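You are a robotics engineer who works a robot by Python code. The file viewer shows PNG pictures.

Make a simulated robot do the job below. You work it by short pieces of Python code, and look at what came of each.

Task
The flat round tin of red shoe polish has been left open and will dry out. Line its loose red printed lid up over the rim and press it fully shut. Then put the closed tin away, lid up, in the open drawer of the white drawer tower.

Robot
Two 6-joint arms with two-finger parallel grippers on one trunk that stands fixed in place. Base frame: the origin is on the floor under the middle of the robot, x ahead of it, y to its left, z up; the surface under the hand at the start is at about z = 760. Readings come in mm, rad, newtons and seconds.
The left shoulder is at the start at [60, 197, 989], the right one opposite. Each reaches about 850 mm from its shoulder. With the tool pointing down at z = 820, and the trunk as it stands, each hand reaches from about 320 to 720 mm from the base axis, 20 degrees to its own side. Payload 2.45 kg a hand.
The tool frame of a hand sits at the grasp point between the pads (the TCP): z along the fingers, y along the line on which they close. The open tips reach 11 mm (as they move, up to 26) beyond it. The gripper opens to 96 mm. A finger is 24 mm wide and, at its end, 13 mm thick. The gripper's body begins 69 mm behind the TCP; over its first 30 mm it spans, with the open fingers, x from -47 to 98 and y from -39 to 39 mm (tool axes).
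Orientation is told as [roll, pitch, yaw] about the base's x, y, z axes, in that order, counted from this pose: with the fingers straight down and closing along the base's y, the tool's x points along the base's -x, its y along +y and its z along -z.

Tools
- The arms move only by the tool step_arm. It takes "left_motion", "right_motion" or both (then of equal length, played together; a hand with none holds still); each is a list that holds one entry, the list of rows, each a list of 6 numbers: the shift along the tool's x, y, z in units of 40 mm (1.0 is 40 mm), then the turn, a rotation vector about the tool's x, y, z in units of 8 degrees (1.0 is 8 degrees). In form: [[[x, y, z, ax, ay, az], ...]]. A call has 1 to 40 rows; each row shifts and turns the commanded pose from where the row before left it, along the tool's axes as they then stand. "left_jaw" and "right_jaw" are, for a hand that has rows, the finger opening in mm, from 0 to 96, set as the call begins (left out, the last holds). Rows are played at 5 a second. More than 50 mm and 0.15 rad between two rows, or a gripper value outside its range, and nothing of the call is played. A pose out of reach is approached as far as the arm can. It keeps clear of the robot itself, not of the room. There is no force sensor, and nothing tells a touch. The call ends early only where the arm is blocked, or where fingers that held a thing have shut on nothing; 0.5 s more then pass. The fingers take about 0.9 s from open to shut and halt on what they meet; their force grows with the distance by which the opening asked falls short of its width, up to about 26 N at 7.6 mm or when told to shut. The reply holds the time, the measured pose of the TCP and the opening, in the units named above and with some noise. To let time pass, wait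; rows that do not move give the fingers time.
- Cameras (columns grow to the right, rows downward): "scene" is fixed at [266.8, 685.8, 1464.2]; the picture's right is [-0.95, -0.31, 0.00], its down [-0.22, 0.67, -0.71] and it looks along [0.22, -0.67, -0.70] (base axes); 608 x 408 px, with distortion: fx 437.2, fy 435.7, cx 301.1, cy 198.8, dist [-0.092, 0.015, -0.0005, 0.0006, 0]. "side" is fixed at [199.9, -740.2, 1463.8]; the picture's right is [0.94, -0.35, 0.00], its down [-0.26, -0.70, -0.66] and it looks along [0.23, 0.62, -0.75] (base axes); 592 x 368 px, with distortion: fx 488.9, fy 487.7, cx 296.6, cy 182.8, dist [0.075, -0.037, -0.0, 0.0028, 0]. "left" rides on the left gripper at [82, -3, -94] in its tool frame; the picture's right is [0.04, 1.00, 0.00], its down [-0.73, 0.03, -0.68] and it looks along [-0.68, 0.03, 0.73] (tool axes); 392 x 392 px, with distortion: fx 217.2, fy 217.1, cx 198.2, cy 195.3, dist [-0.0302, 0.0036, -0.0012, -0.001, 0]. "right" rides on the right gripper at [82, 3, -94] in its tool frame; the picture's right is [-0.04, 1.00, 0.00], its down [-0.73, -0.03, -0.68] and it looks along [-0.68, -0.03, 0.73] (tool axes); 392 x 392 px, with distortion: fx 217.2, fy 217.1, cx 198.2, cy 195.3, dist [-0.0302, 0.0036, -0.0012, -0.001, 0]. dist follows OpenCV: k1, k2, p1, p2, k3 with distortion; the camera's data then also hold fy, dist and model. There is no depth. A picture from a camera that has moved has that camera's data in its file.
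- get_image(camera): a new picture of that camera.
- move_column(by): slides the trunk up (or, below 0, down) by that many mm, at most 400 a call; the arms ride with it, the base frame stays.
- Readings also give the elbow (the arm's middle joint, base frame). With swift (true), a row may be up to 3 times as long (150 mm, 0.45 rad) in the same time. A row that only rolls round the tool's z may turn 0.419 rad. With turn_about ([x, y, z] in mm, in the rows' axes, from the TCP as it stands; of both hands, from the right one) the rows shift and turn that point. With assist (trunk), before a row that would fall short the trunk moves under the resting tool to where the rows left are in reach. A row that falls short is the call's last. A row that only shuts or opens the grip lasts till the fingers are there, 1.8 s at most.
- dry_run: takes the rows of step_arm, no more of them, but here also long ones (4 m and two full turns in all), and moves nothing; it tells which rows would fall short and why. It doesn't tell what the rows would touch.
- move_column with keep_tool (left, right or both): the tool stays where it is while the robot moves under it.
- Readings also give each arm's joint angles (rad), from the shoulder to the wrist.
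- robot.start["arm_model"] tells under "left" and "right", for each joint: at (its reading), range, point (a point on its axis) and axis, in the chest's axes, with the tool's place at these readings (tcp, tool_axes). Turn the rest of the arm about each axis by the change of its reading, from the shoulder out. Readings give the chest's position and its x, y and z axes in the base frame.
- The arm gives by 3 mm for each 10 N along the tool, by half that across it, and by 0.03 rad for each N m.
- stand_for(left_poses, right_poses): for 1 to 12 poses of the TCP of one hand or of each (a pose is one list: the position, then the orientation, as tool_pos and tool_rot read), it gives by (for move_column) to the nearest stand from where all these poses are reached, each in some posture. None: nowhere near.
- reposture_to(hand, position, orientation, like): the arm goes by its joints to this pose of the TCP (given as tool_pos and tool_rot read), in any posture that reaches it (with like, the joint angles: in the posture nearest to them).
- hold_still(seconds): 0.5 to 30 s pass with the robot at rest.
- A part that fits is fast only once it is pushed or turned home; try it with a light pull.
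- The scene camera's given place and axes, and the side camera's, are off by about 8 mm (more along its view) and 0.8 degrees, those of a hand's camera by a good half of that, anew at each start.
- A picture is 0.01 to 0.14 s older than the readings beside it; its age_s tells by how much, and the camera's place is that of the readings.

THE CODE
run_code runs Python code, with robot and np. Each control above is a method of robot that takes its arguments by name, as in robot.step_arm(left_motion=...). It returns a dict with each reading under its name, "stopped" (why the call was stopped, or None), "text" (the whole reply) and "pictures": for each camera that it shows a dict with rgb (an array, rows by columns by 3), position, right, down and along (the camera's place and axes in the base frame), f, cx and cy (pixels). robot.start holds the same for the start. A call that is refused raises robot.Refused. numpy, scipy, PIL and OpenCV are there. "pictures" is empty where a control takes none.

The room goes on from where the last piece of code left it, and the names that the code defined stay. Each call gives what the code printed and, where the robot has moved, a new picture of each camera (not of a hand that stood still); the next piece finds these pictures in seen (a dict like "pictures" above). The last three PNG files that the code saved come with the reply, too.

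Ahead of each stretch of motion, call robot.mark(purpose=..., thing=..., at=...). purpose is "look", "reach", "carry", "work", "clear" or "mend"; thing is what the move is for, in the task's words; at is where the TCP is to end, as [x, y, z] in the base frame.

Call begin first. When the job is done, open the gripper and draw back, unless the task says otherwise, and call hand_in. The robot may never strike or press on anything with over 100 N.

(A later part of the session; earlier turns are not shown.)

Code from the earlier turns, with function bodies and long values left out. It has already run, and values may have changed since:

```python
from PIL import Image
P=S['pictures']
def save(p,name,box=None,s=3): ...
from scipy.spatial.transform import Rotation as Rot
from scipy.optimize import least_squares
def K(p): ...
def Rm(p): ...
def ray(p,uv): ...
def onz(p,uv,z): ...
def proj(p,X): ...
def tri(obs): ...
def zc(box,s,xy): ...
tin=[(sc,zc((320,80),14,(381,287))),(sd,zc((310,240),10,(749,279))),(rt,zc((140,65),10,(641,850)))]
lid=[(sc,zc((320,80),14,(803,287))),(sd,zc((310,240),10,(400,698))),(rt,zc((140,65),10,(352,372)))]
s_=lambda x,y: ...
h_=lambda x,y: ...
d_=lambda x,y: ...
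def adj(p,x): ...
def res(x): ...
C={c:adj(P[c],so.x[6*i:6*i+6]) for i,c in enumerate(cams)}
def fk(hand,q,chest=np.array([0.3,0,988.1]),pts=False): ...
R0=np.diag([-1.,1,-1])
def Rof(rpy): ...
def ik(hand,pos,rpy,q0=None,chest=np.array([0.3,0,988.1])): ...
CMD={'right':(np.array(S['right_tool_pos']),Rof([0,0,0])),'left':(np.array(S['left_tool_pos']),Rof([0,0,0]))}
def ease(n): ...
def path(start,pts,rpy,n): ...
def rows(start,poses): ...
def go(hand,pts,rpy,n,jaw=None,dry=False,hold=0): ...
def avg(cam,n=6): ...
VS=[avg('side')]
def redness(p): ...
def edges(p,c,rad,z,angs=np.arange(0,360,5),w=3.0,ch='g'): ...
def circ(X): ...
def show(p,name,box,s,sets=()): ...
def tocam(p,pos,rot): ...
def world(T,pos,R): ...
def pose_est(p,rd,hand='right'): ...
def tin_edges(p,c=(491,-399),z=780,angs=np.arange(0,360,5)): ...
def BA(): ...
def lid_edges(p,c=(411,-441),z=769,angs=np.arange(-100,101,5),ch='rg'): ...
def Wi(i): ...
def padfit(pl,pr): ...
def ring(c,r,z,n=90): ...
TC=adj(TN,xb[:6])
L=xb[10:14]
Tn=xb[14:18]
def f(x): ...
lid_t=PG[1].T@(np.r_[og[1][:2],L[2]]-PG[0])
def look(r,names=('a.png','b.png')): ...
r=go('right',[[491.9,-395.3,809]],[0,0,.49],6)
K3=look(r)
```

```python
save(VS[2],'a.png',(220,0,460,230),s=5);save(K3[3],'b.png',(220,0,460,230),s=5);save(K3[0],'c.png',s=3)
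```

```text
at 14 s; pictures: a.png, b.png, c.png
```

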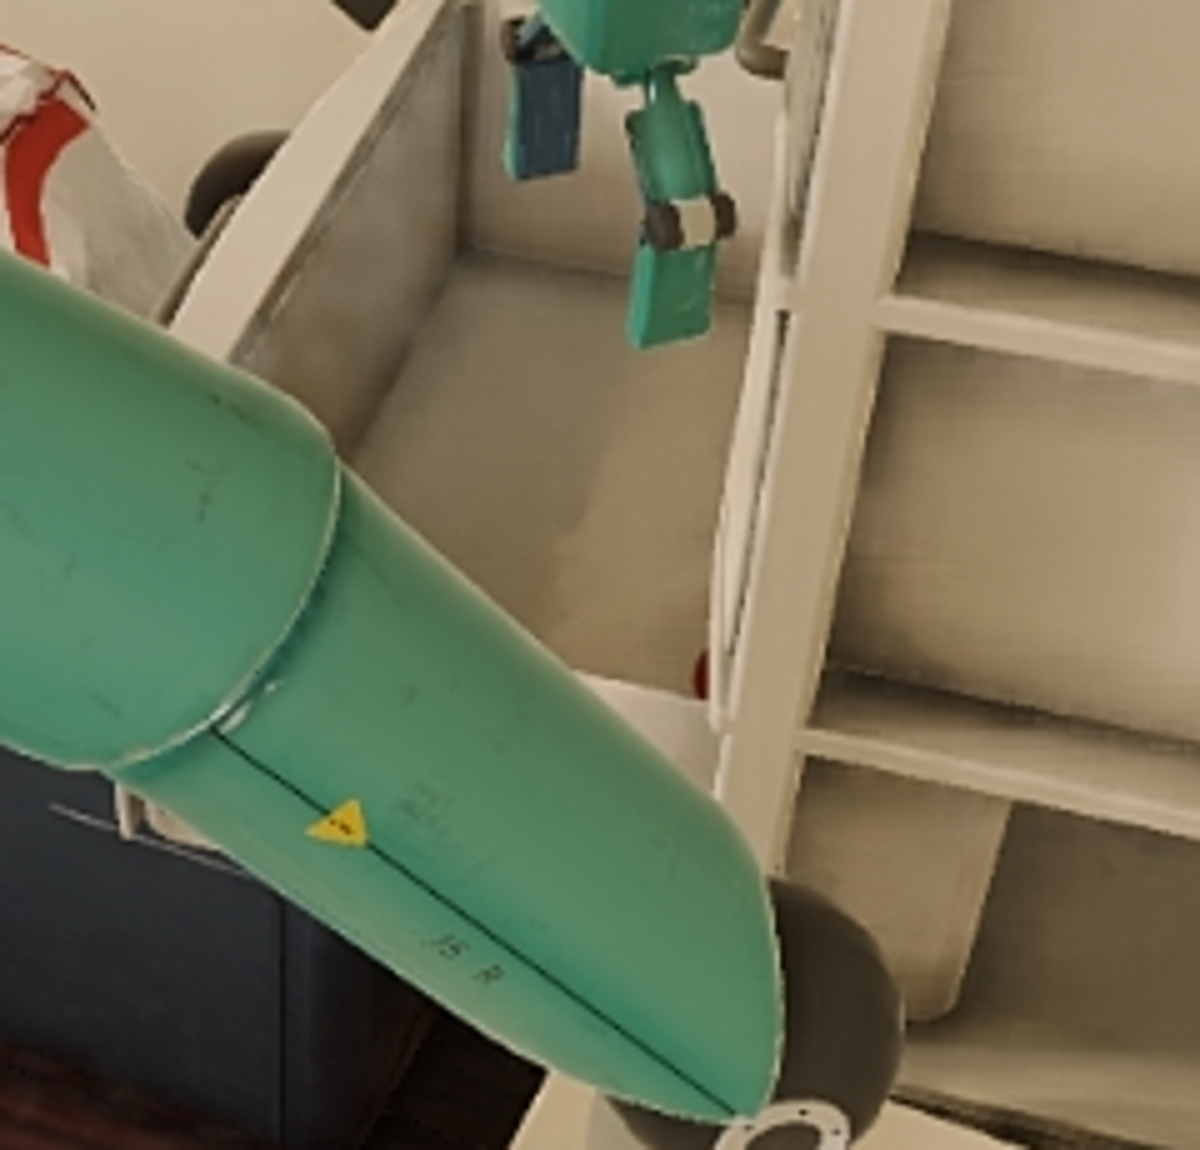

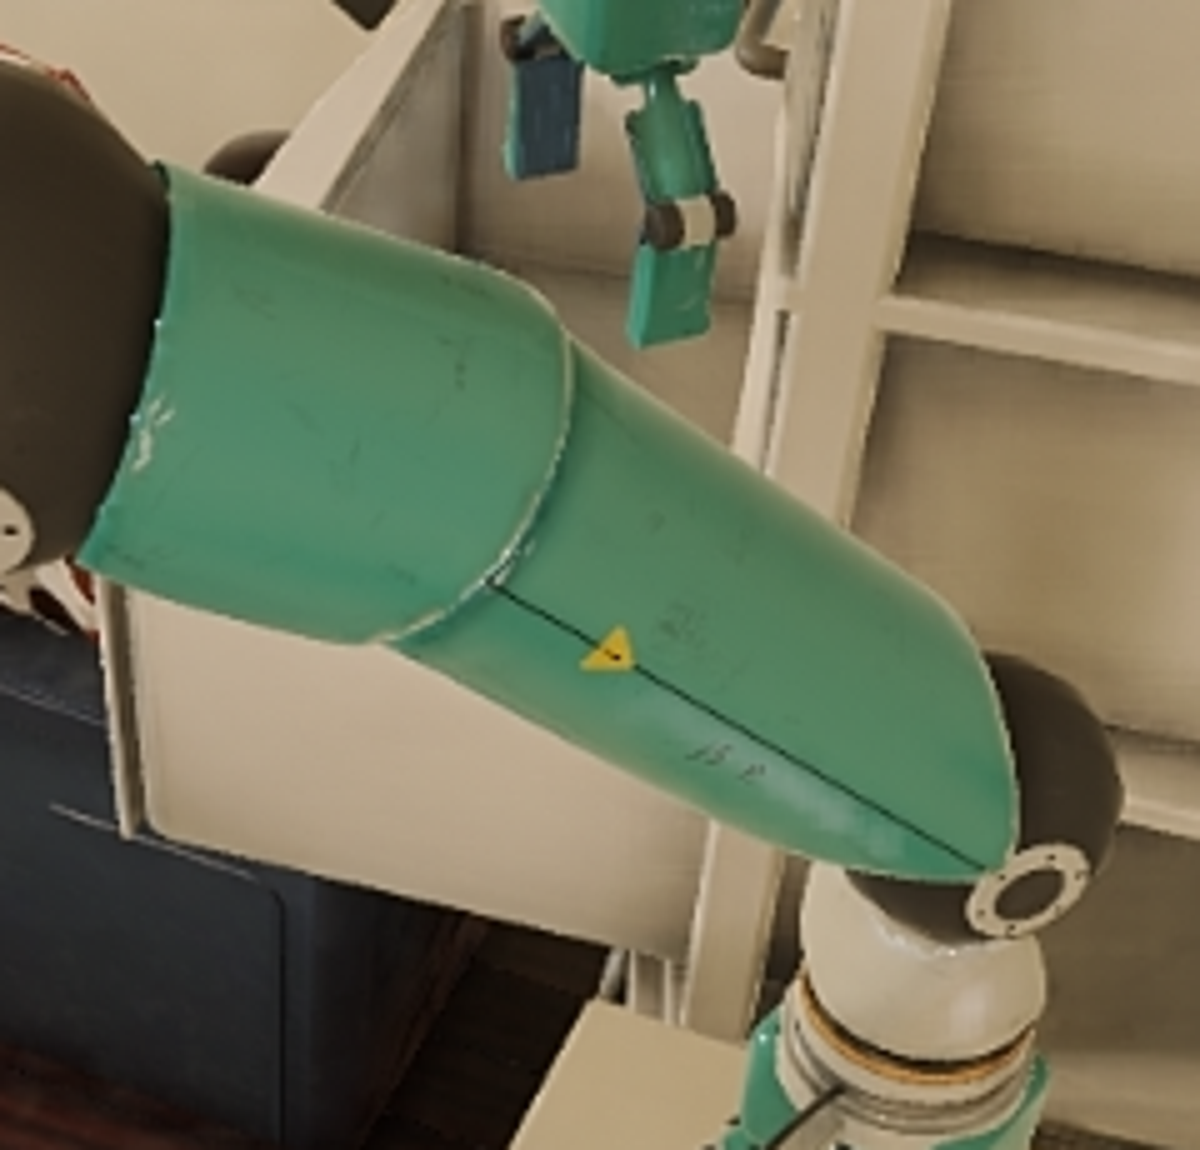

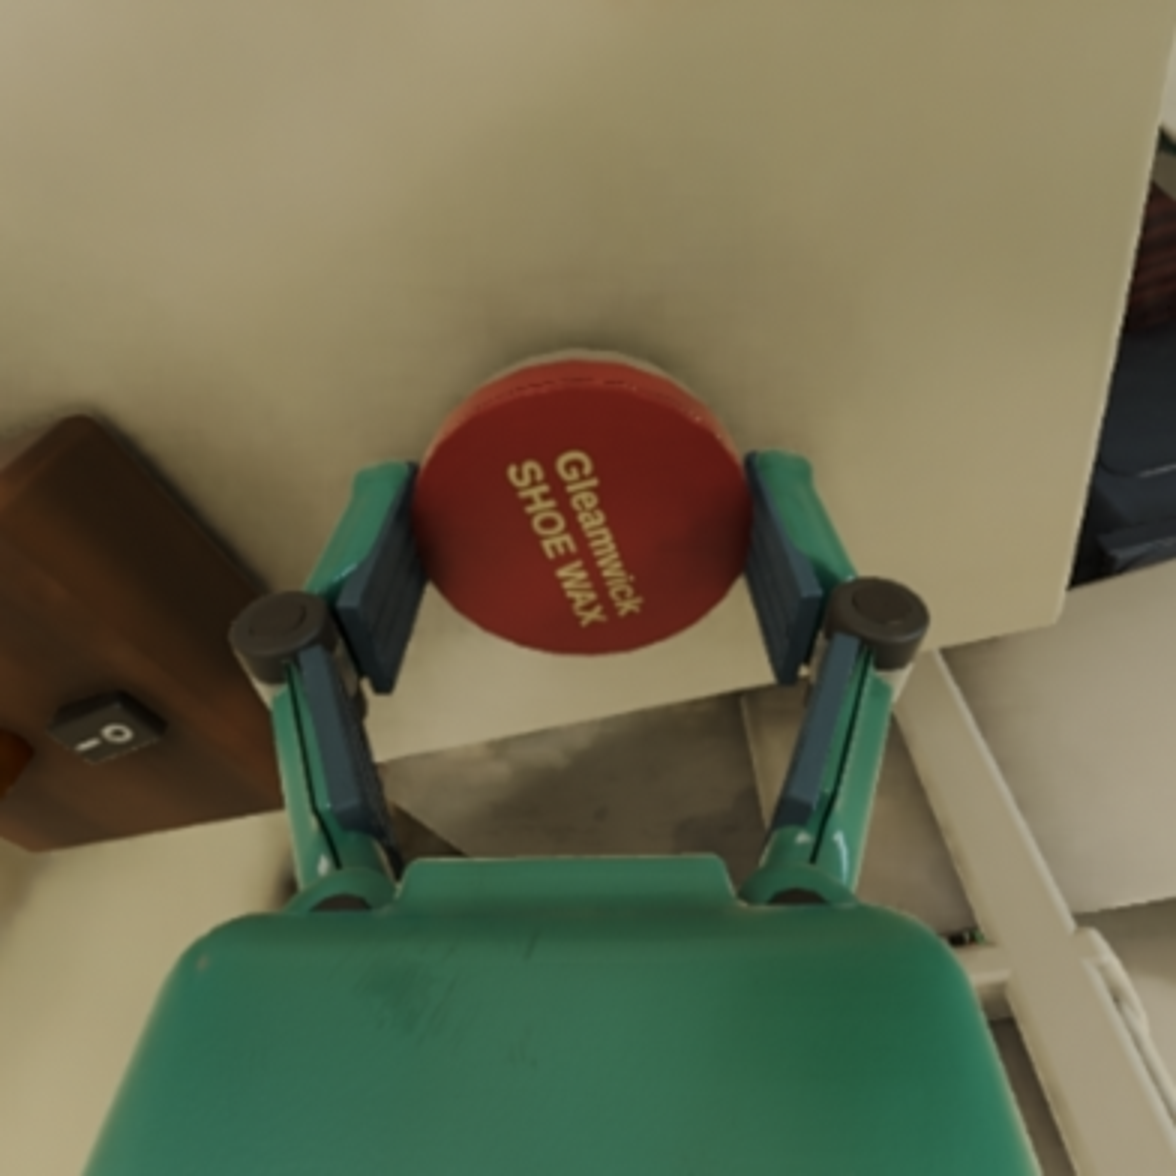

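```python
cs=C['scene']
for n,uv in dict(frontR=s_(1308,322),frontL=s_(268,828),innerR=s_(1272,328),innerL=s_(288,812),backR=s_(1000,68),backL=s_(112,425),railL=s_(20,408),railR=s_(1046,12),railMid=s_(600,235)).items():
    print(n,onz(cs,uv,825).round())
print('floor corner',tri([(C['side'],zc((220,0),5,(462,250))),(C['left'],h_(1215,428))]))
print('spot',proj(cs,[[545,70,670]]))
for ps in [[400,340,1010,0,0,-.3],[330,340,1000,0,0,-.3],[300,400,1000,0,0,-.3],[560,400,1000,0,0,-.3],[380,280,1000,0,0,-.3]]:
    q,e=ik('left',ps[:3],ps[3:]);J=fk('left',q,pts=True)[2][[1,3,5]];print(ps,q.round(2),round(e,1),J.round().tolist(),proj(cs,np.vstack([J,ps[:3]])).round().tolist())
```

```text
frontR [[363.  23. 825.]]
frontL [[672. 413. 825.]]
innerR [[378.  32. 825.]]
innerL [[669. 405. 825.]]
backR [[ 565. -119.  825.]]
backL [[861. 256. 825.]]
railL [[910. 261. 825.]]
railR [[ 557. -176.  825.]]
railMid [[708.  71. 825.]]
floor corner (array([668.43652034, 386.37964026, 660.67234123]), [array([-1.2,  0.3]), array([-1.2,  1.5])])
spot [[274.70037121 234.32840586]]
[400, 340, 1010, 0, 0, -0.3] [ 0.15  0.08  0.    1.81 -0.37  1.22 -0.33] 0.0 [[60.0, 197.0, 990.0], [121.0, 319.0, 1297.0], [400.0, 340.0, 1232.0]] [[547.0, 234.0], [625.0, 78.0], [289.0, 99.0], [293.0, 242.0]]
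[330, 340, 1000, 0, 0, -0.3] [ 0.2  -0.11  0.    2.05 -0.38  1.16 -0.35] 0.0 [[60.0, 197.0, 990.0], [57.0, 312.0, 1306.0], [330.0, 340.0, 1222.0]] [[547.0, 234.0], [712.0, 79.0], [358.0, 120.0], [343.0, 260.0]]
[300, 400, 1000, 0, 0, -0.3] [ 0.43 -0.16  0.    2.03 -0.35  1.15 -0.61] 0.0 [[60.0, 197.0, 990.0], [43.0, 305.0, 1308.0], [300.0, 400.0, 1222.0]] [[547.0, 234.0], [728.0, 76.0], [377.0, 165.0], [355.0, 303.0]]
[560, 400, 1000, 0, 0, -0.3] [ 0.22  0.64  0.    0.92 -0.34  1.51 -0.51] 0.0 [[60.0, 197.0, 990.0], [282.0, 329.0, 1206.0], [560.0, 400.0, 1222.0]] [[547.0, 234.0], [407.0, 136.0], [119.0, 113.0], [167.0, 251.0]]
[380, 280, 1000, 0, 0, -0.3] [-0.01  0.03  0.    1.97 -0.38  1.17 -0.14] 0.0 [[60.0, 197.0, 990.0], [106.0, 311.0, 1303.0], [380.0, 280.0, 1222.0]] [[547.0, 234.0], [645.0, 70.0], [325.0, 81.0], [320.0, 219.0]]
at 14 s; pictures: none, as the robot has not moved
```

```python
N=23
pr_=path(CMD['right'],[[492,-395,865],[420,-300,905],[420,-100,910],[555,80,910],[555,80,870]],[0,0,.82],N)
pl_=path(CMD['left'],[[420,20,1000],[335,360,1000]],[0,0,-.3],18);pl_=pl_+[pl_[-1]]*(N-18)
rr=rows(CMD['right'],pr_);rl=rows(CMD['left'],pl_)
print(np.linalg.norm(np.array(rr)[:,:3],axis=1).max()*40,np.linalg.norm(np.array(rl)[:,:3],axis=1).max()*40)
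uu=np.array([.621,.784]);vv=np.array([-.784,.621]);O=np.array([557,-176])
ql=qr=None
for a,b in zip(pr_,pl_):
    e=lambda R:Rot.from_matrix(R@R0.T).as_euler('xyz')
    qr,_=ik('right',a[0],e(a[1]),qr);ql,_=ik('left',b[0],e(b[1]),ql)
    def chain(h,q,t):
        J=np.vstack([fk(h,q,pts=True)[2][[1,3,5]],t]);return np.vstack([np.linspace(J[i],J[i+1],12) for i in range(3)])
    A=chain('right',qr,a[0]);B=chain('left',ql,b[0])
    print(a[0].round(),'uv',((a[0][:2]-O)@uu).round(),((a[0][:2]-O)@vv).round(),b[0].round(),'arms',np.linalg.norm(A[:,None]-B[None],axis=2).min().round())
print(robot.dry_run(left_motion=[rl],right_motion=[rr])['text'])
```

```text
39.70674722556366 41.4274141877323
[ 492. -395.  812.] uv -212.0 -85.0 [529. -77. 998.] arms 320.0
[ 491. -395.  821.] uv -212.0 -84.0 [520. -69. 998.] arms 326.0
[ 490. -392.  835.] uv -211.0 -81.0 [508. -56. 998.] arms 336.0
[ 485. -385.  852.] uv -209.0 -73.0 [492. -36. 999.] arms 347.0
[ 475. -372.  869.] uv -205.0 -57.0 [475. -11. 999.] arms 359.0
[ 460. -353.  883.] uv -199.0 -34.0 [457.  19. 999.] arms 370.0
[ 444. -327.  892.] uv -189.0 -5.0 [440.  52. 999.] arms 380.0
[ 431. -296.  899.] uv -172.0 24.0 [ 423.   89. 1000.] arms 385.0
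[ 424. -260.  904.] uv -149.0 52.0 [ 407.  127. 1000.] arms 388.0
[ 420. -222.  907.] uv -121.0 78.0 [ 393.  166. 1000.] arms 389.0
[ 420. -183.  908.] uv -90.0 103.0 [ 379.  204. 1000.] arms 389.0
[ 426. -144.  909.] uv -56.0 123.0 [ 368.  240. 1000.] arms 388.0
[ 436. -106.  909.] uv -20.0 139.0 [ 358.  273. 1000.] arms 387.0
[450. -70. 910.] uv 17.0 149.0 [ 350.  303. 1000.] arms 386.0
[468. -38. 910.] uv 53.0 155.0 [ 344.  327. 1000.] arms 386.0
[488. -10. 910.] uv 87.0 158.0 [ 339.  345. 1000.] arms 385.0
[507.  16. 909.] uv 119.0 158.0 [ 336.  356. 1000.] arms 381.0
[523.  38. 906.] uv 147.0 159.0 [ 335.  360. 1000.] arms 373.0
[537.  56. 900.] uv 170.0 160.0 [ 335.  360. 1000.] arms 365.0
[548.  70. 892.] uv 187.0 160.0 [ 335.  360. 1000.] arms 360.0
[553.  78. 881.] uv 197.0 160.0 [ 335.  360. 1000.] arms 357.0
[555.  80. 873.] uv 199.0 161.0 [ 335.  360. 1000.] arms 356.0
[555.  80. 870.] uv 199.0 161.0 [ 335.  360. 1000.] arms 356.0
every row is in reach
at 14 s; pictures: scene, side
```

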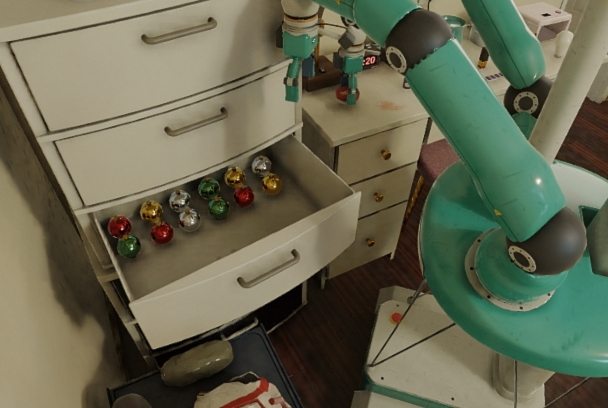

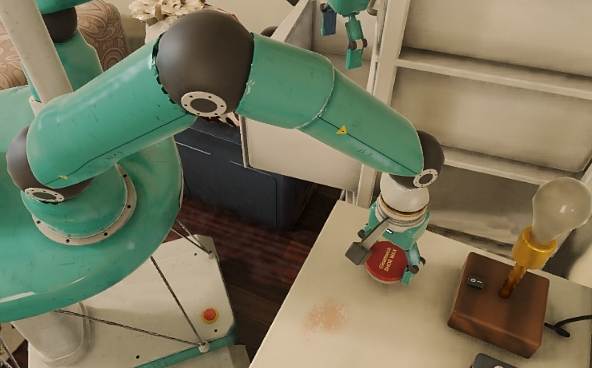

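```python
robot.mark(purpose='carry',thing='closed tin of shoe polish',at=[555,80,688])
r=robot.step_arm(left_motion=[rl],right_motion=[rr]);print(r['text'])
CMD['right']=pr_[-1];CMD['left']=pl_[-1]
D1=avg('right');PD1=pose_est(D1,r);DL1=avg('left');DC1=avg('scene');DS1=avg('side');rD1=r
save(D1,'a.png',s=3);save(DL1,'b.png',s=3)
```

```text
time: 19.4
left_tool_pos: [334.0, 357.2, 1001.6]
left_tool_rot: [0.0, -0.003, -0.302]
left_opening: 96.0
left_joint angles: [0.253, -0.103, 0.0, 2.011, -0.367, 1.166, -0.421]
left_elbow: [60.4, 314.0, 1302.4]
right_tool_pos: [554.1, 81.1, 872.5]
right_tool_rot: [0.002, 0.002, 0.815]
right_opening: 69.2
right_joint angles: [-0.543, 1.096, 0.0, 1.018, -0.316, 1.232, -0.136]
right_elbow: [330.1, -86.3, 1159.2]
left joints allow a turn about the tool's z of: [2.443, -3.316]
right joints allow a turn about the tool's z of: [3.142, -2.793]
trunk travel left (down, up): [-464.0, 126.0]
chest position: [1.3, 0.5, 988.2]
chest axes: [[1.0, 0.0, -0.0006], [0.0, 1.0, 0.0], [0.0006, 0.0, 1.0]]
 read [554.1, 81.1, 872.5] [0.002 0.002 0.815] cam [554.8  82.4 872.6] [ 2.60e-03 -7.00e-04  8.14e-01] fk [553.   81.1 874.6] [5.000e-04 1.100e-03 8.158e-01]
at 19 s; pictures: scene, right, left, side, a.png, b.png
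```

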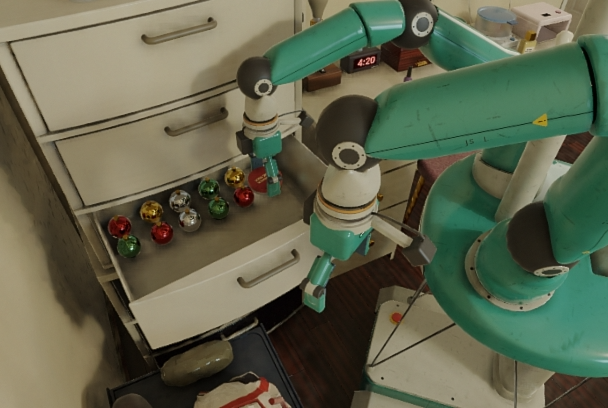

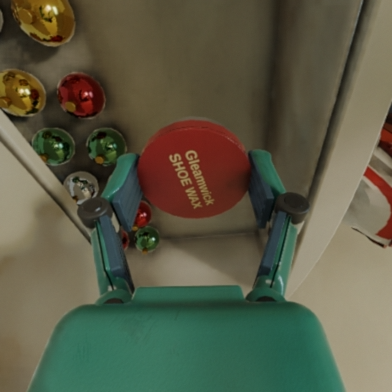

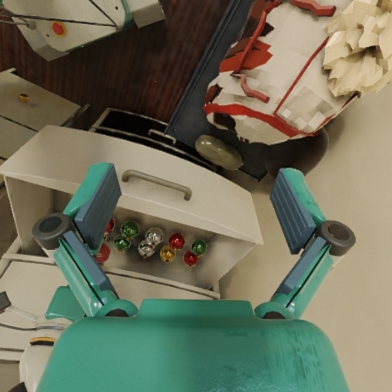

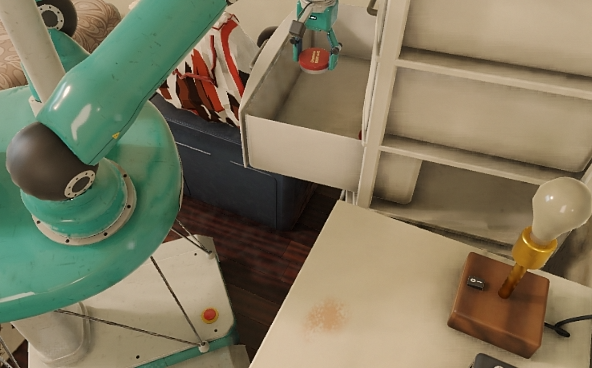

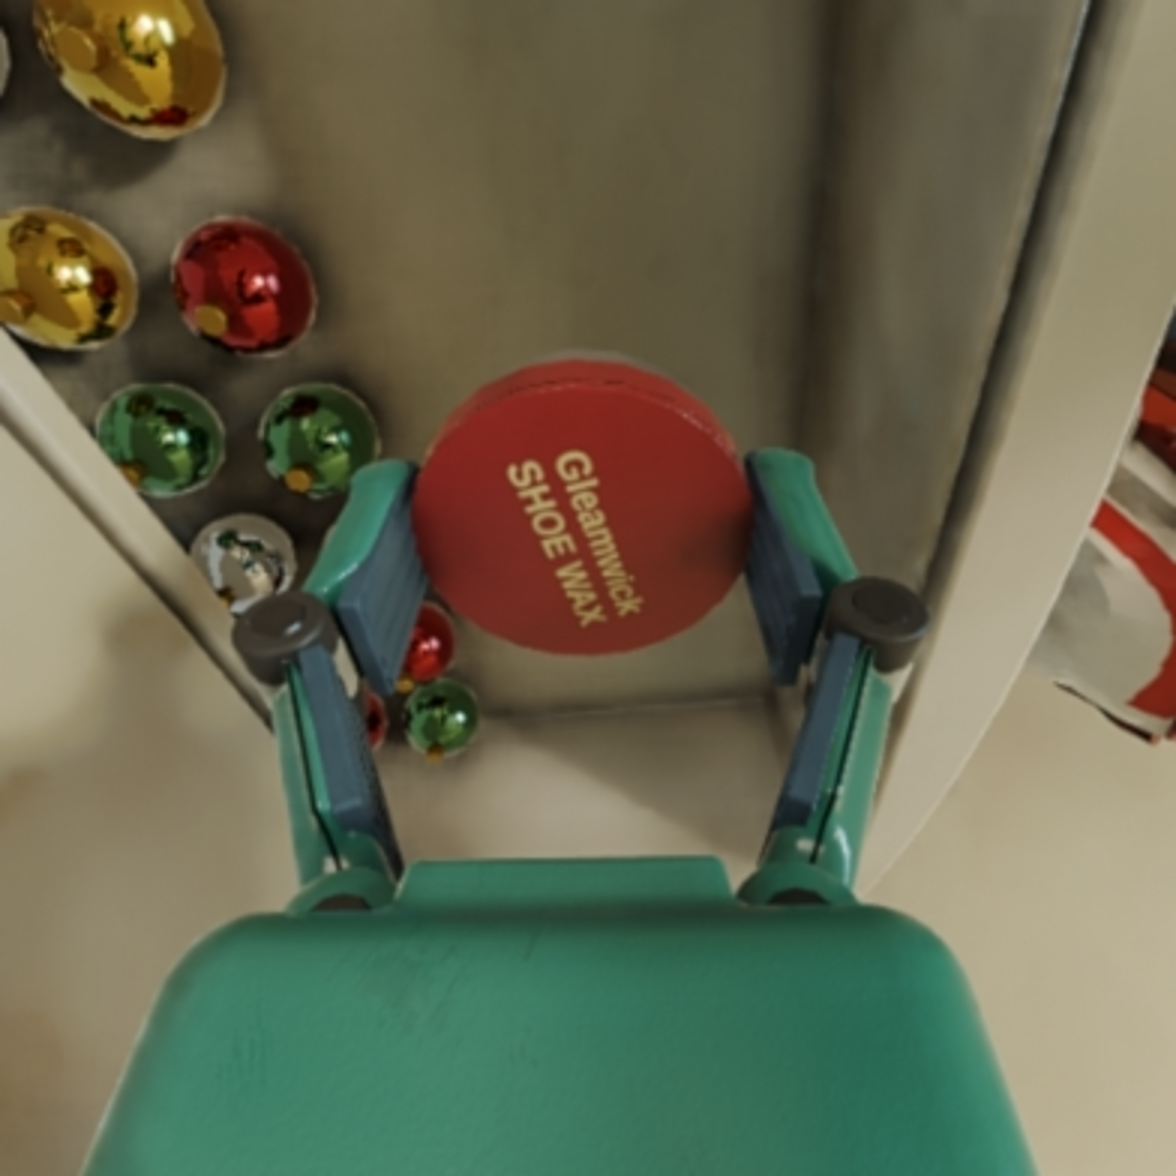

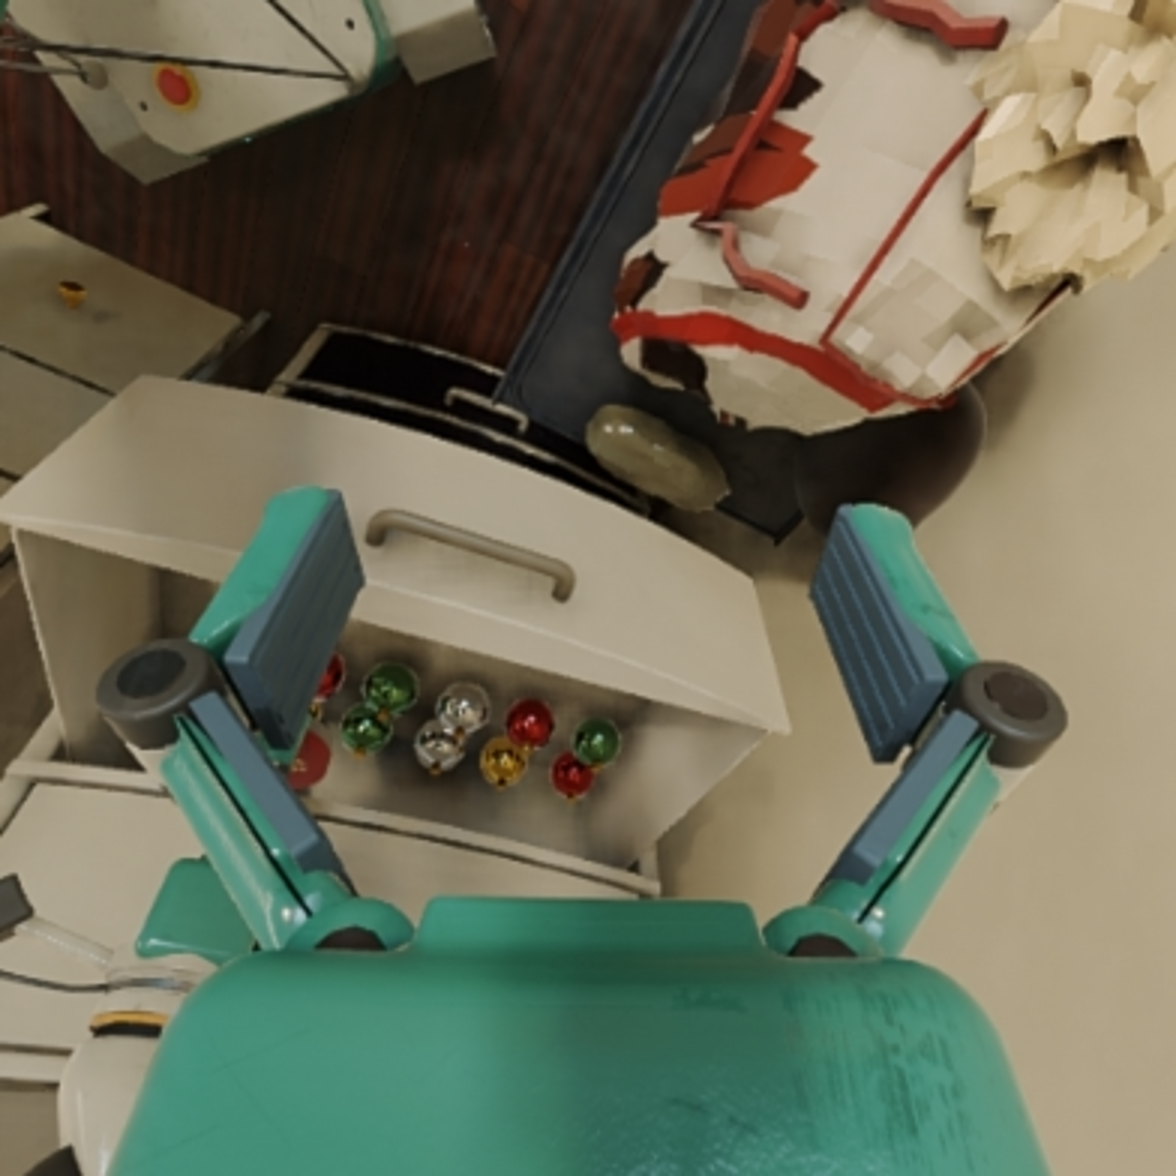

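```python
WD=world(TC,*PD1)
def cone(p,pts):
    d=ray(p,pts);n=np.linalg.lstsq(d,np.ones(len(d)),rcond=None)[0];c=1/np.linalg.norm(n);n*=c
    return proj(p,p['position']+300*n)[0],np.sqrt(1-c*c)
red=cone(WD,[h_(*u) for u in[(232,215),(171,275),(256,357),(317,297),(295,240),(192,330)]])
grn=cone(WD,[h_(*u) for u in[(316,382),(258,438),(320,498),(381,442)]])
gld=cone(WD,[h_(*u) for u in[(225,72),(160,141),(33,10),(203,0),(70,92)]])
g6=cone(WD,[h_(*u) for u in[(443,678),(403,718),(480,716),(445,756)]])
g2=cone(WD,[h_(*u) for u in[(154,382),(95,434),(225,444),(166,498)]])
print(red,grn,gld,g6)
WK=world(TC,*K3[1])
CAM={'scene':P['scene'],'side':P['side'],'left':P['left'],'left2':DL1}
FIX={'r0':Wi(0),'rD':WD,'rK':WK}
F2={'deskc':[('scene',s_(1183,97)),('r0',h_(889,412)),('left',h_(277,93)),('side',zc((220,0),5,(597,1000))),('rK',h_(1058,622)))],
'gold':[('scene',s_(908,288)),('left',h_(591,336)),('rD',gld[0])],
'red':[('scene',s_(783,344)),('left',h_(684,415)),('rD',red[0])],
'green':[('scene',s_(670,396)),('left',h_(756,471)),('rD',grn[0]),('left2',h_(390,687))],
'g6':[('scene',s_(265,567)),('rD',g6[0]),('left2',h_(596,742))],
'g2':[('scene',s_(625,307)),('rD',g2[0]),('left2',h_(367,727))],
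'frontTop':[('scene',s_(1308,322)),('side',d_(599,266))],
'frontBot':[('scene',s_(1282,540)),('side',d_(611,418)),('left2',h_(142,375))],
'frontL':[('scene',s_(268,828)),('left2',h_(790,733))],
'rail':[('scene',s_(1046,12)),('left',h_(378,345)),('r0',h_(986,579))],
'floorc':[('side',zc((220,0),5,(462,250))),('rD',h_(768,697))],
'tin':[('scene',tin[0][1]),('side',tin[1][1]),('r0',tin[2][1])],
'lid':[('scene',lid[0][1]),('side',lid[1][1]),('r0',proj(Wi(0),L[:3])[0])],
}
ALL={**CAM,**FIX}
X0=np.array([tri([(ALL[c],uv) for c,uv in o])[0] for o in F2.values()])
def res2(x):
    r=[];Cc=dict(FIX)
    for i,c in enumerate(CAM):
        Cc[c]=adj(CAM[c],x[6*i:6*i+6]);k=1 if i<2 else .55
        r+=list(x[6*i:6*i+3]/(6*k))+list(x[6*i+3:6*i+6]/(np.radians(.5)*k))
    X=x[24:].reshape(-1,3)
    for j,(n,o) in enumerate(F2.items()):
        for c,uv in o: r+=list((proj(Cc[c],X[j])[0]-uv)/.5)
    r+=list((X[-2]-Tn[:3])/1)+list((X[-1]-L[:3])/1)
    return np.array(r)
so=least_squares(res2,np.r_[np.zeros(24),X0.ravel()],x_scale='jac');print(so.cost)
XX=dict(zip(F2,so.x[24:].reshape(-1,3)))
for n,X in XX.items():print(n,X.round(1),((X[:2]-O)@uu).round(),((X[:2]-O)@vv).round())
for n,c in(('red',red),('green',grn),('gold',gld),('g6',g6),('g2',g2)):
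    R_=np.linalg.norm(XX[n]-WD['position'])*c[1];print(n,R_.round(1),(XX[n][2]-R_).round(1))
C2={c:adj(CAM[c],so.x[6*i:6*i+6]) for i,c in enumerate(CAM)}
for u,z in(((828,50),655),((805,400),655),((1095,0),825),((950,540),825)):
    X=onz(WD,h_(*u),z)[0];print(X.round(),((X[:2]-O)@uu).round(),((X[:2]-O)@vv).round())
```

```text
Traceback (most recent call last):
  File "code25", line 15
    F2={'deskc':[('scene',s_(1183,97)),('r0',h_(889,412)),('left',h_(277,93)),('side',zc((220,0),5,(597,1000))),('rK',h_(1058,622)))],
                                                                                                                                   ^
SyntaxError: closing parenthesis ')' does not match opening parenthesis '['
at 19 s; pictures: none, as the robot has not moved
```

```python
WD=world(TC,*PD1)
def cone(p,pts):
    d=ray(p,pts);n=np.linalg.lstsq(d,np.ones(len(d)),rcond=None)[0];c=1/np.linalg.norm(n);n*=c
    return proj(p,p['position']+300*n)[0],np.sqrt(1-c*c)
red=cone(WD,[h_(*u) for u in[(232,215),(171,275),(256,357),(317,297),(295,240),(192,330)]])
grn=cone(WD,[h_(*u) for u in[(316,382),(258,438),(320,498),(381,442)]])
gld=cone(WD,[h_(*u) for u in[(225,72),(160,141),(33,10),(203,0),(70,92)]])
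g6=cone(WD,[h_(*u) for u in[(443,678),(403,718),(480,716),(445,756)]])
g2=cone(WD,[h_(*u) for u in[(154,382),(95,434),(225,444),(166,498)]])
print(red,grn,gld,g6)
WK=world(TC,*K3[1])
CAM={'scene':P['scene'],'side':P['side'],'left':P['left'],'left2':DL1}
FIX={'r0':Wi(0),'rD':WD,'rK':WK}
F2={'deskc':[('scene',s_(1183,97)),('r0',h_(889,412)),('left',h_(277,93)),('side',zc((220,0),5,(597,1000))),('rK',h_(1058,622))],
'gold':[('scene',s_(908,288)),('left',h_(591,336)),('rD',gld[0])],
'red':[('scene',s_(783,344)),('left',h_(684,415)),('rD',red[0])],
'green':[('scene',s_(670,396)),('left',h_(756,471)),('rD',grn[0]),('left2',h_(390,687))],
'g6':[('scene',s_(265,567)),('rD',g6[0]),('left2',h_(596,742))],
'g2':[('scene',s_(625,307)),('rD',g2[0]),('left2',h_(367,727))],
'frontTop':[('scene',s_(1308,322)),('side',d_(599,266))],
'frontBot':[('scene',s_(1282,540)),('side',d_(611,418)),('left2',h_(142,375))],
'frontL':[('scene',s_(268,828)),('left2',h_(790,733))],
'rail':[('scene',s_(1046,12)),('left',h_(378,345)),('r0',h_(986,579))],
'floorc':[('side',zc((220,0),5,(462,250))),('rD',h_(768,697))],
'tin':[('scene',tin[0][1]),('side',tin[1][1]),('r0',tin[2][1])],
'lid':[('scene',lid[0][1]),('side',lid[1][1]),('r0',proj(Wi(0),L[:3])[0])],
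}
ALL={**CAM,**FIX}
X0=np.array([tri([(ALL[c],uv) for c,uv in o])[0] for o in F2.values()])
def res2(x):
    r=[];Cc=dict(FIX)
    for i,c in enumerate(CAM):
        Cc[c]=adj(CAM[c],x[6*i:6*i+6]);k=1 if i<2 else .55
        r+=list(x[6*i:6*i+3]/(6*k))+list(x[6*i+3:6*i+6]/(np.radians(.5)*k))
    X=x[24:].reshape(-1,3)
    for j,(n,o) in enumerate(F2.items()):
        for c,uv in o: r+=list((proj(Cc[c],X[j])[0]-uv)/.5)
    r+=list((X[-2]-Tn[:3])/1)+list((X[-1]-L[:3])/1)
    return np.array(r)
so=least_squares(res2,np.r_[np.zeros(24),X0.ravel()],x_scale='jac');print(so.cost)
XX=dict(zip(F2,so.x[24:].reshape(-1,3)))
for n,X in XX.items():print(n,X.round(1),((X[:2]-O)@uu).round(),((X[:2]-O)@vv).round())
for n,c in(('red',red),('green',grn),('gold',gld),('g6',g6),('g2',g2)):
    R_=np.linalg.norm(XX[n]-WD['position'])*c[1];print(n,R_.round(1),(XX[n][2]-R_).round(1))
C2={c:adj(CAM[c],so.x[6*i:6*i+6]) for i,c in enumerate(CAM)}
for u,z in(((828,50),655),((805,400),655),((1095,0),825),((950,540),825)):
    X=onz(WD,h_(*u),z)[0];print(X.round(),((X[:2]-O)@uu).round(),((X[:2]-O)@vv).round())
```

```text
(array([81.90851395, 95.65921054]), np.float64(0.08333765668386356)) (array([106.6431101, 146.5277598]), np.float64(0.07898757624274677)) (array([44.73929409, 14.53834665]), np.float64(0.08419572975336728)) (array([146.83175322, 238.41829902]), np.float64(0.055863242265173536))
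69.97407904449726
deskc [ 487.3 -219.4  753.3] -77.0 28.0
gold [613.2 -80.1 677.9] 110.0 15.0
red [663.5 -14.6 679.2] 193.0 17.0
green [705.8  44.8 680.7] 265.0 20.0
g6 [852.9 222.4 679. ] 496.0 15.0
g2 [762.1 -12.2 680.5] 256.0 -59.0
frontTop [366.   24.4 825.4] 39.0 274.0
frontBot [363.   16.4 656.1] 30.0 272.0
frontL [677.3 416.6 818.7] 539.0 274.0
rail [ 560.1 -170.5  826.6] 6.0 1.0
floorc [665.8 365.2 686.3] 492.0 251.0
tin [ 491.3 -394.1  775.9] -212.0 -84.0
lid [ 410.5 -438.2  767.6] -297.0 -48.0
red 28.0 651.2
green 28.1 652.6
gold 27.8 650.0
g6 27.9 651.1
g2 27.8 652.6
[442.  98. 655.] 143.0 260.0
[528. 213. 655.] 287.0 264.0
[435.  84. 825.] 129.0 257.0
[505. 176. 825.] 244.0 260.0
at 19 s; pictures: none, as the robot has not moved
```

```python
go('right',[[559,78,680]],[0,0,.86],10,dry=True)
robot.mark(purpose='carry',thing='closed tin of shoe polish',at=[559,78,684])
r=go('right',[[559,78,800],[559,78,703]],[0,0,.86],9)
D2=avg('right');PD2=pose_est(D2,r);DL2=avg('left');DC2=avg('scene');DS2=avg('side');rD2=r
WD2=world(TC,*PD2)
show(D2,'a.png',(0,0,392,392),3,[proj(WD2,[XX[n] for n in('red','green','g6','g2')])]);save(DS2,'b.png',(220,0,460,230),s=5)
```

```text
every row is in reach
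t 21.6 stopped None cmd [559.  78. 703.] got [557.7, 79.5, 705.2] [0.001, 0.0, 0.86] 69.2 [-0.447, 1.354, 0.0, 1.054, -0.396, 0.927, -0.143] [1.3, 0.5, 988.2]
 read [557.7, 79.5, 705.2] [0.001 0.    0.86 ] cam [559.7  78.9 704.9] [ 5.000e-04 -9.000e-04  8.622e-01] fk [557.9  79.1 708.5] [-5.0e-04 -2.6e-03  8.6e-01]
at 22 s; pictures: scene, right, side, a.png, b.png
```

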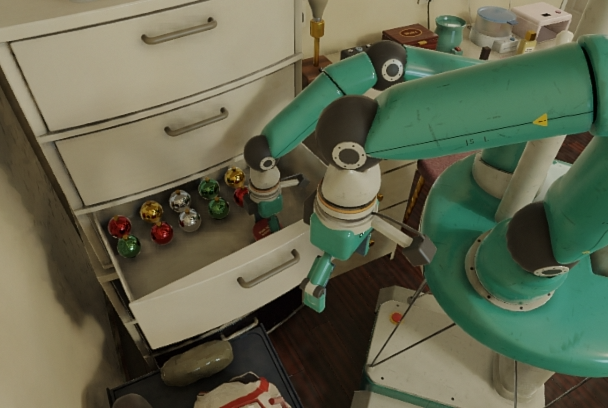

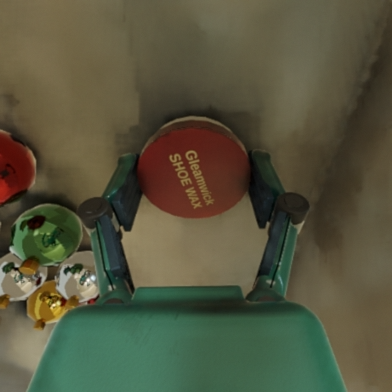

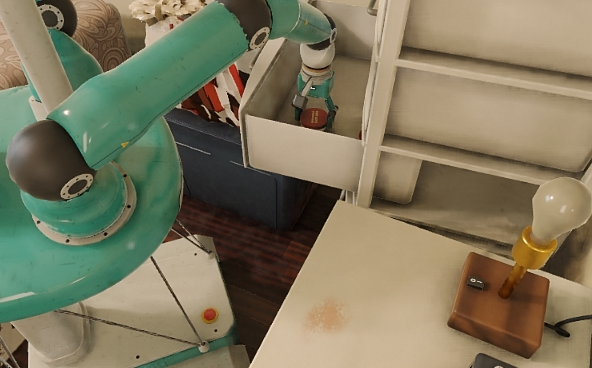

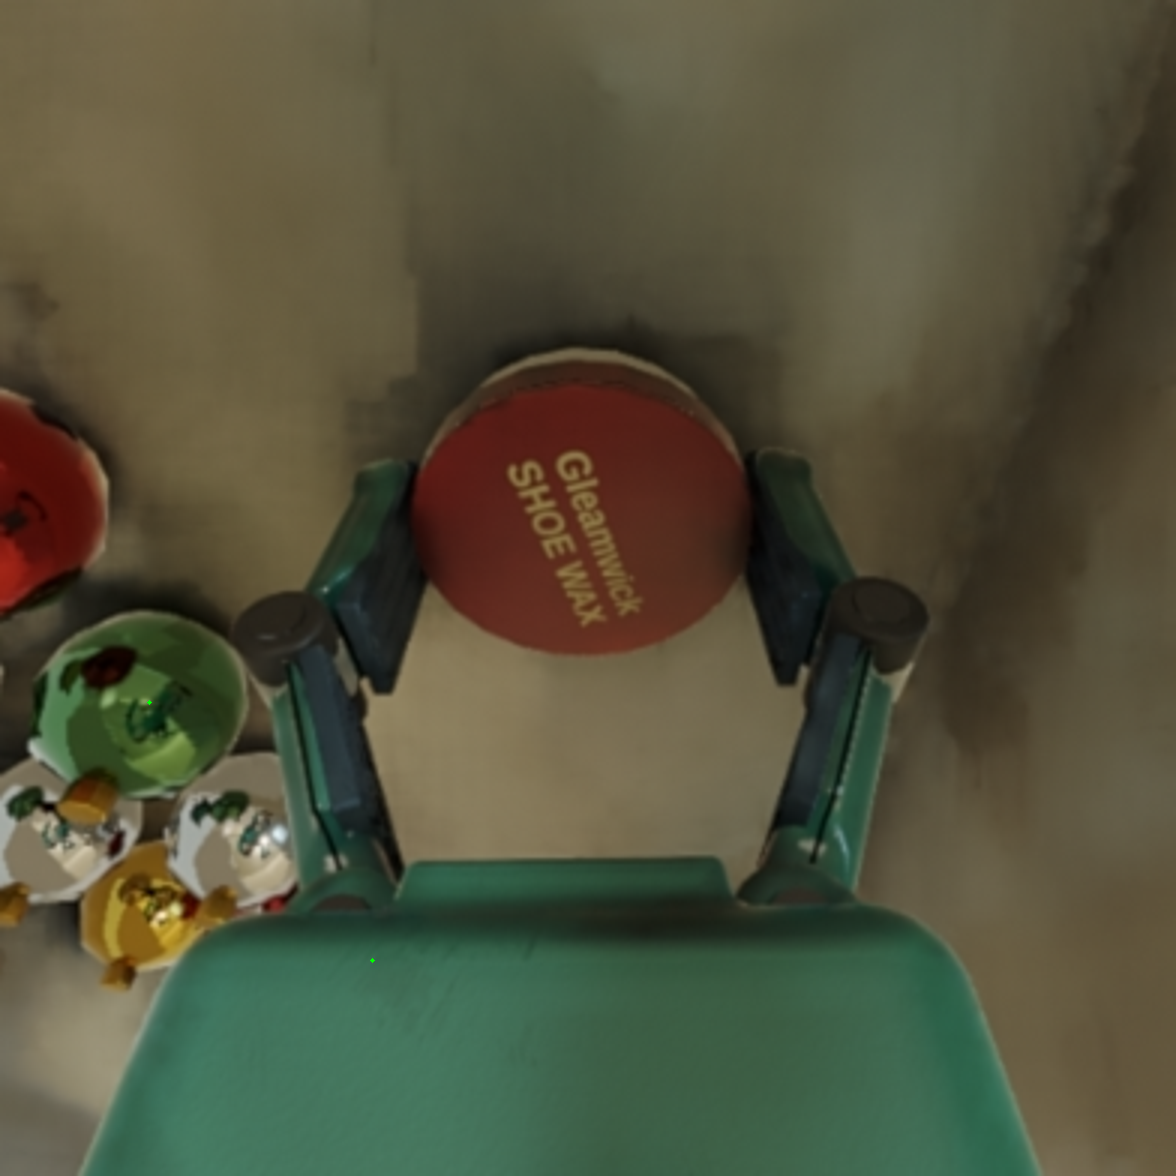

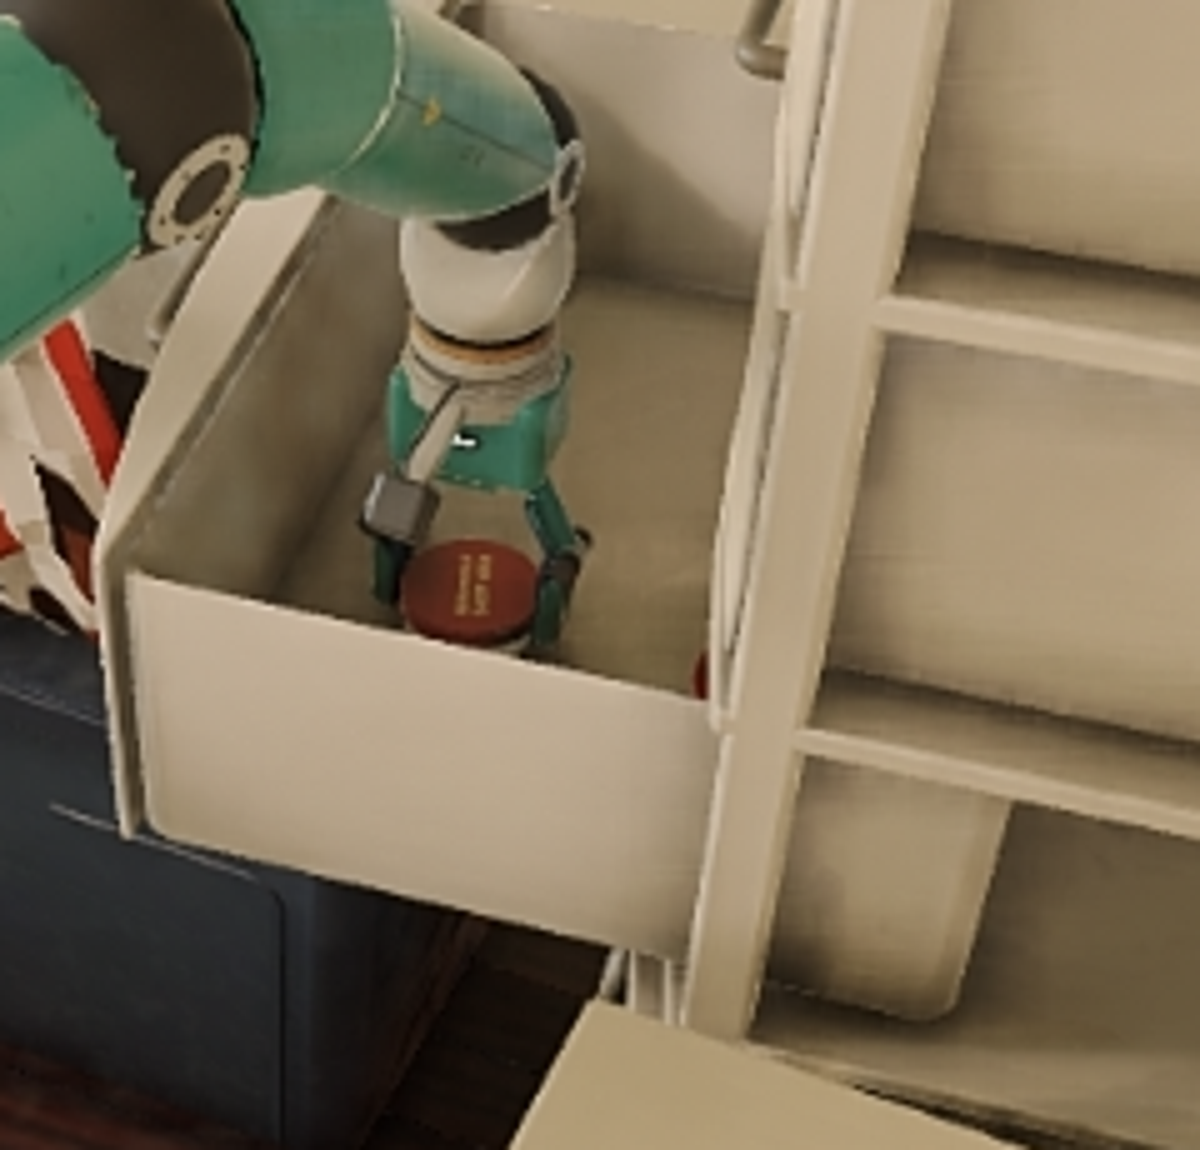

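```python
robot.mark(purpose='carry',thing='closed tin of shoe polish',at=[559,78,685])
for z,n in((683,4),(679.5,1),(676.5,1)):
    r=go('right',[[559,78,z]],[0,0,.86],n)
    m=((r['right_tool_pos'][2]-z-2.3)+(fk('right',r['right_joint angles'])[0][2]-z-5.0))/2;print('lag',m)
    if m>1.4:break
D3=avg('right');PD3=pose_est(D3,r);DC3=avg('scene');DS3=avg('side')
a=Image.fromarray(D2['rgb']).crop((110,80,280,250)).resize((850,850),Image.BICUBIC);b=Image.fromarray(D3['rgb']).crop((110,80,280,250)).resize((850,850),Image.BICUBIC)
Image.fromarray(np.hstack([a,b])).save('a.png')
```

```text
t 22.7 stopped None cmd [559.  78. 683.] got [558.8, 78.1, 687.9] [-0.001, -0.002, 0.86] 69.2 [-0.436, 1.395, 0.0, 1.031, -0.407, 0.908, -0.143] [1.0, 0.3, 988.4]
lag 2.1486977193707504
 read [558.8, 78.1, 687.9] [-0.001 -0.002  0.86 ] cam [558.6  78.6 687.9] [-6.000e-04 -2.400e-03  8.614e-01] fk [558.8  78.7 689.7] [-0.0024 -0.0019  0.862 ]
at 23 s; pictures: scene, right, side, a.png
```

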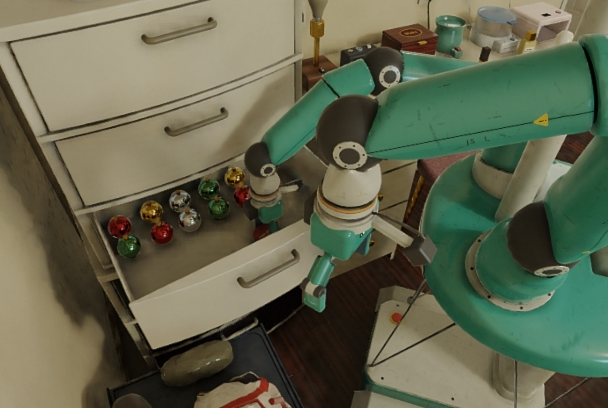

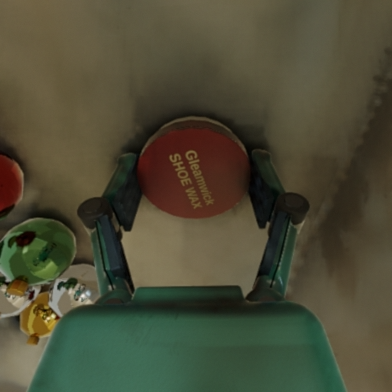

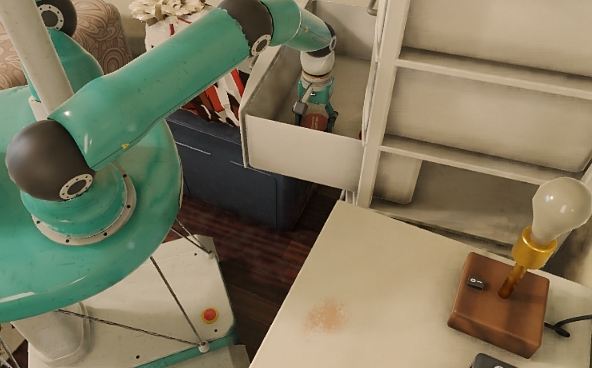

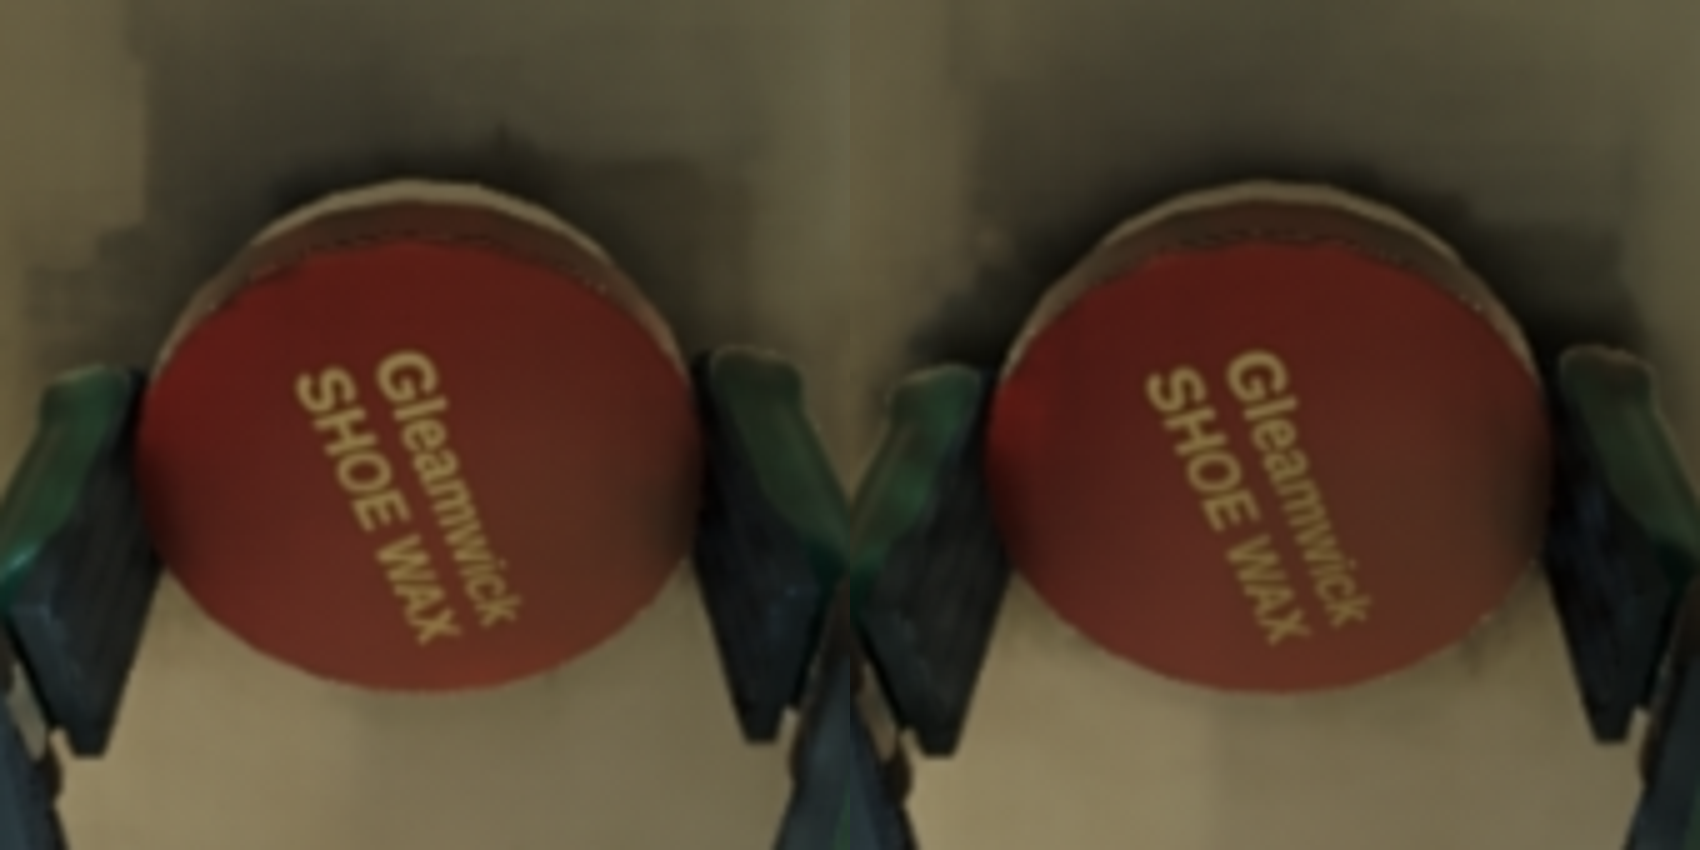

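```python
robot.mark(purpose='clear',thing='closed tin of shoe polish',at=[500,45,940])
r=robot.step_arm(right_motion=[[[0]*6]],right_jaw=88);print(r['right_opening'],r['right_tool_pos'],r['stopped'])
assert r['right_opening']>82
r=go('right',[[559,78,800],[559,78,890],[500,45,940]],[0,0,.86],11)
D4=avg('right');PD4=pose_est(D4,r);DC4=avg('scene');DS4=avg('side')
save(D4,'a.png',s=3);save(DC4,'b.png',(70,120,380,360),s=4.5);save(DS4,'c.png',(220,0,460,230),s=5)
```

```text
87.5 [558.6, 79.8, 684.6] None
t 26.5 stopped None cmd [500.  45. 940.] got [499.1, 46.3, 941.4] [-0.001, -0.002, 0.86] 87.5 [-0.583, 0.805, 0.0, 1.339, -0.312, 1.21, -0.138] [1.2, 0.5, 988.2]
 read [499.1, 46.3, 941.4] [-0.001 -0.002  0.86 ] cam [500.9  47.  940.7] [-0.0009 -0.0019  0.8624] fk [498.5  46.5 943.9] [-0.0019 -0.0026  0.8627]
at 27 s; pictures: scene, right, side, a.png, b.png, c.png
```

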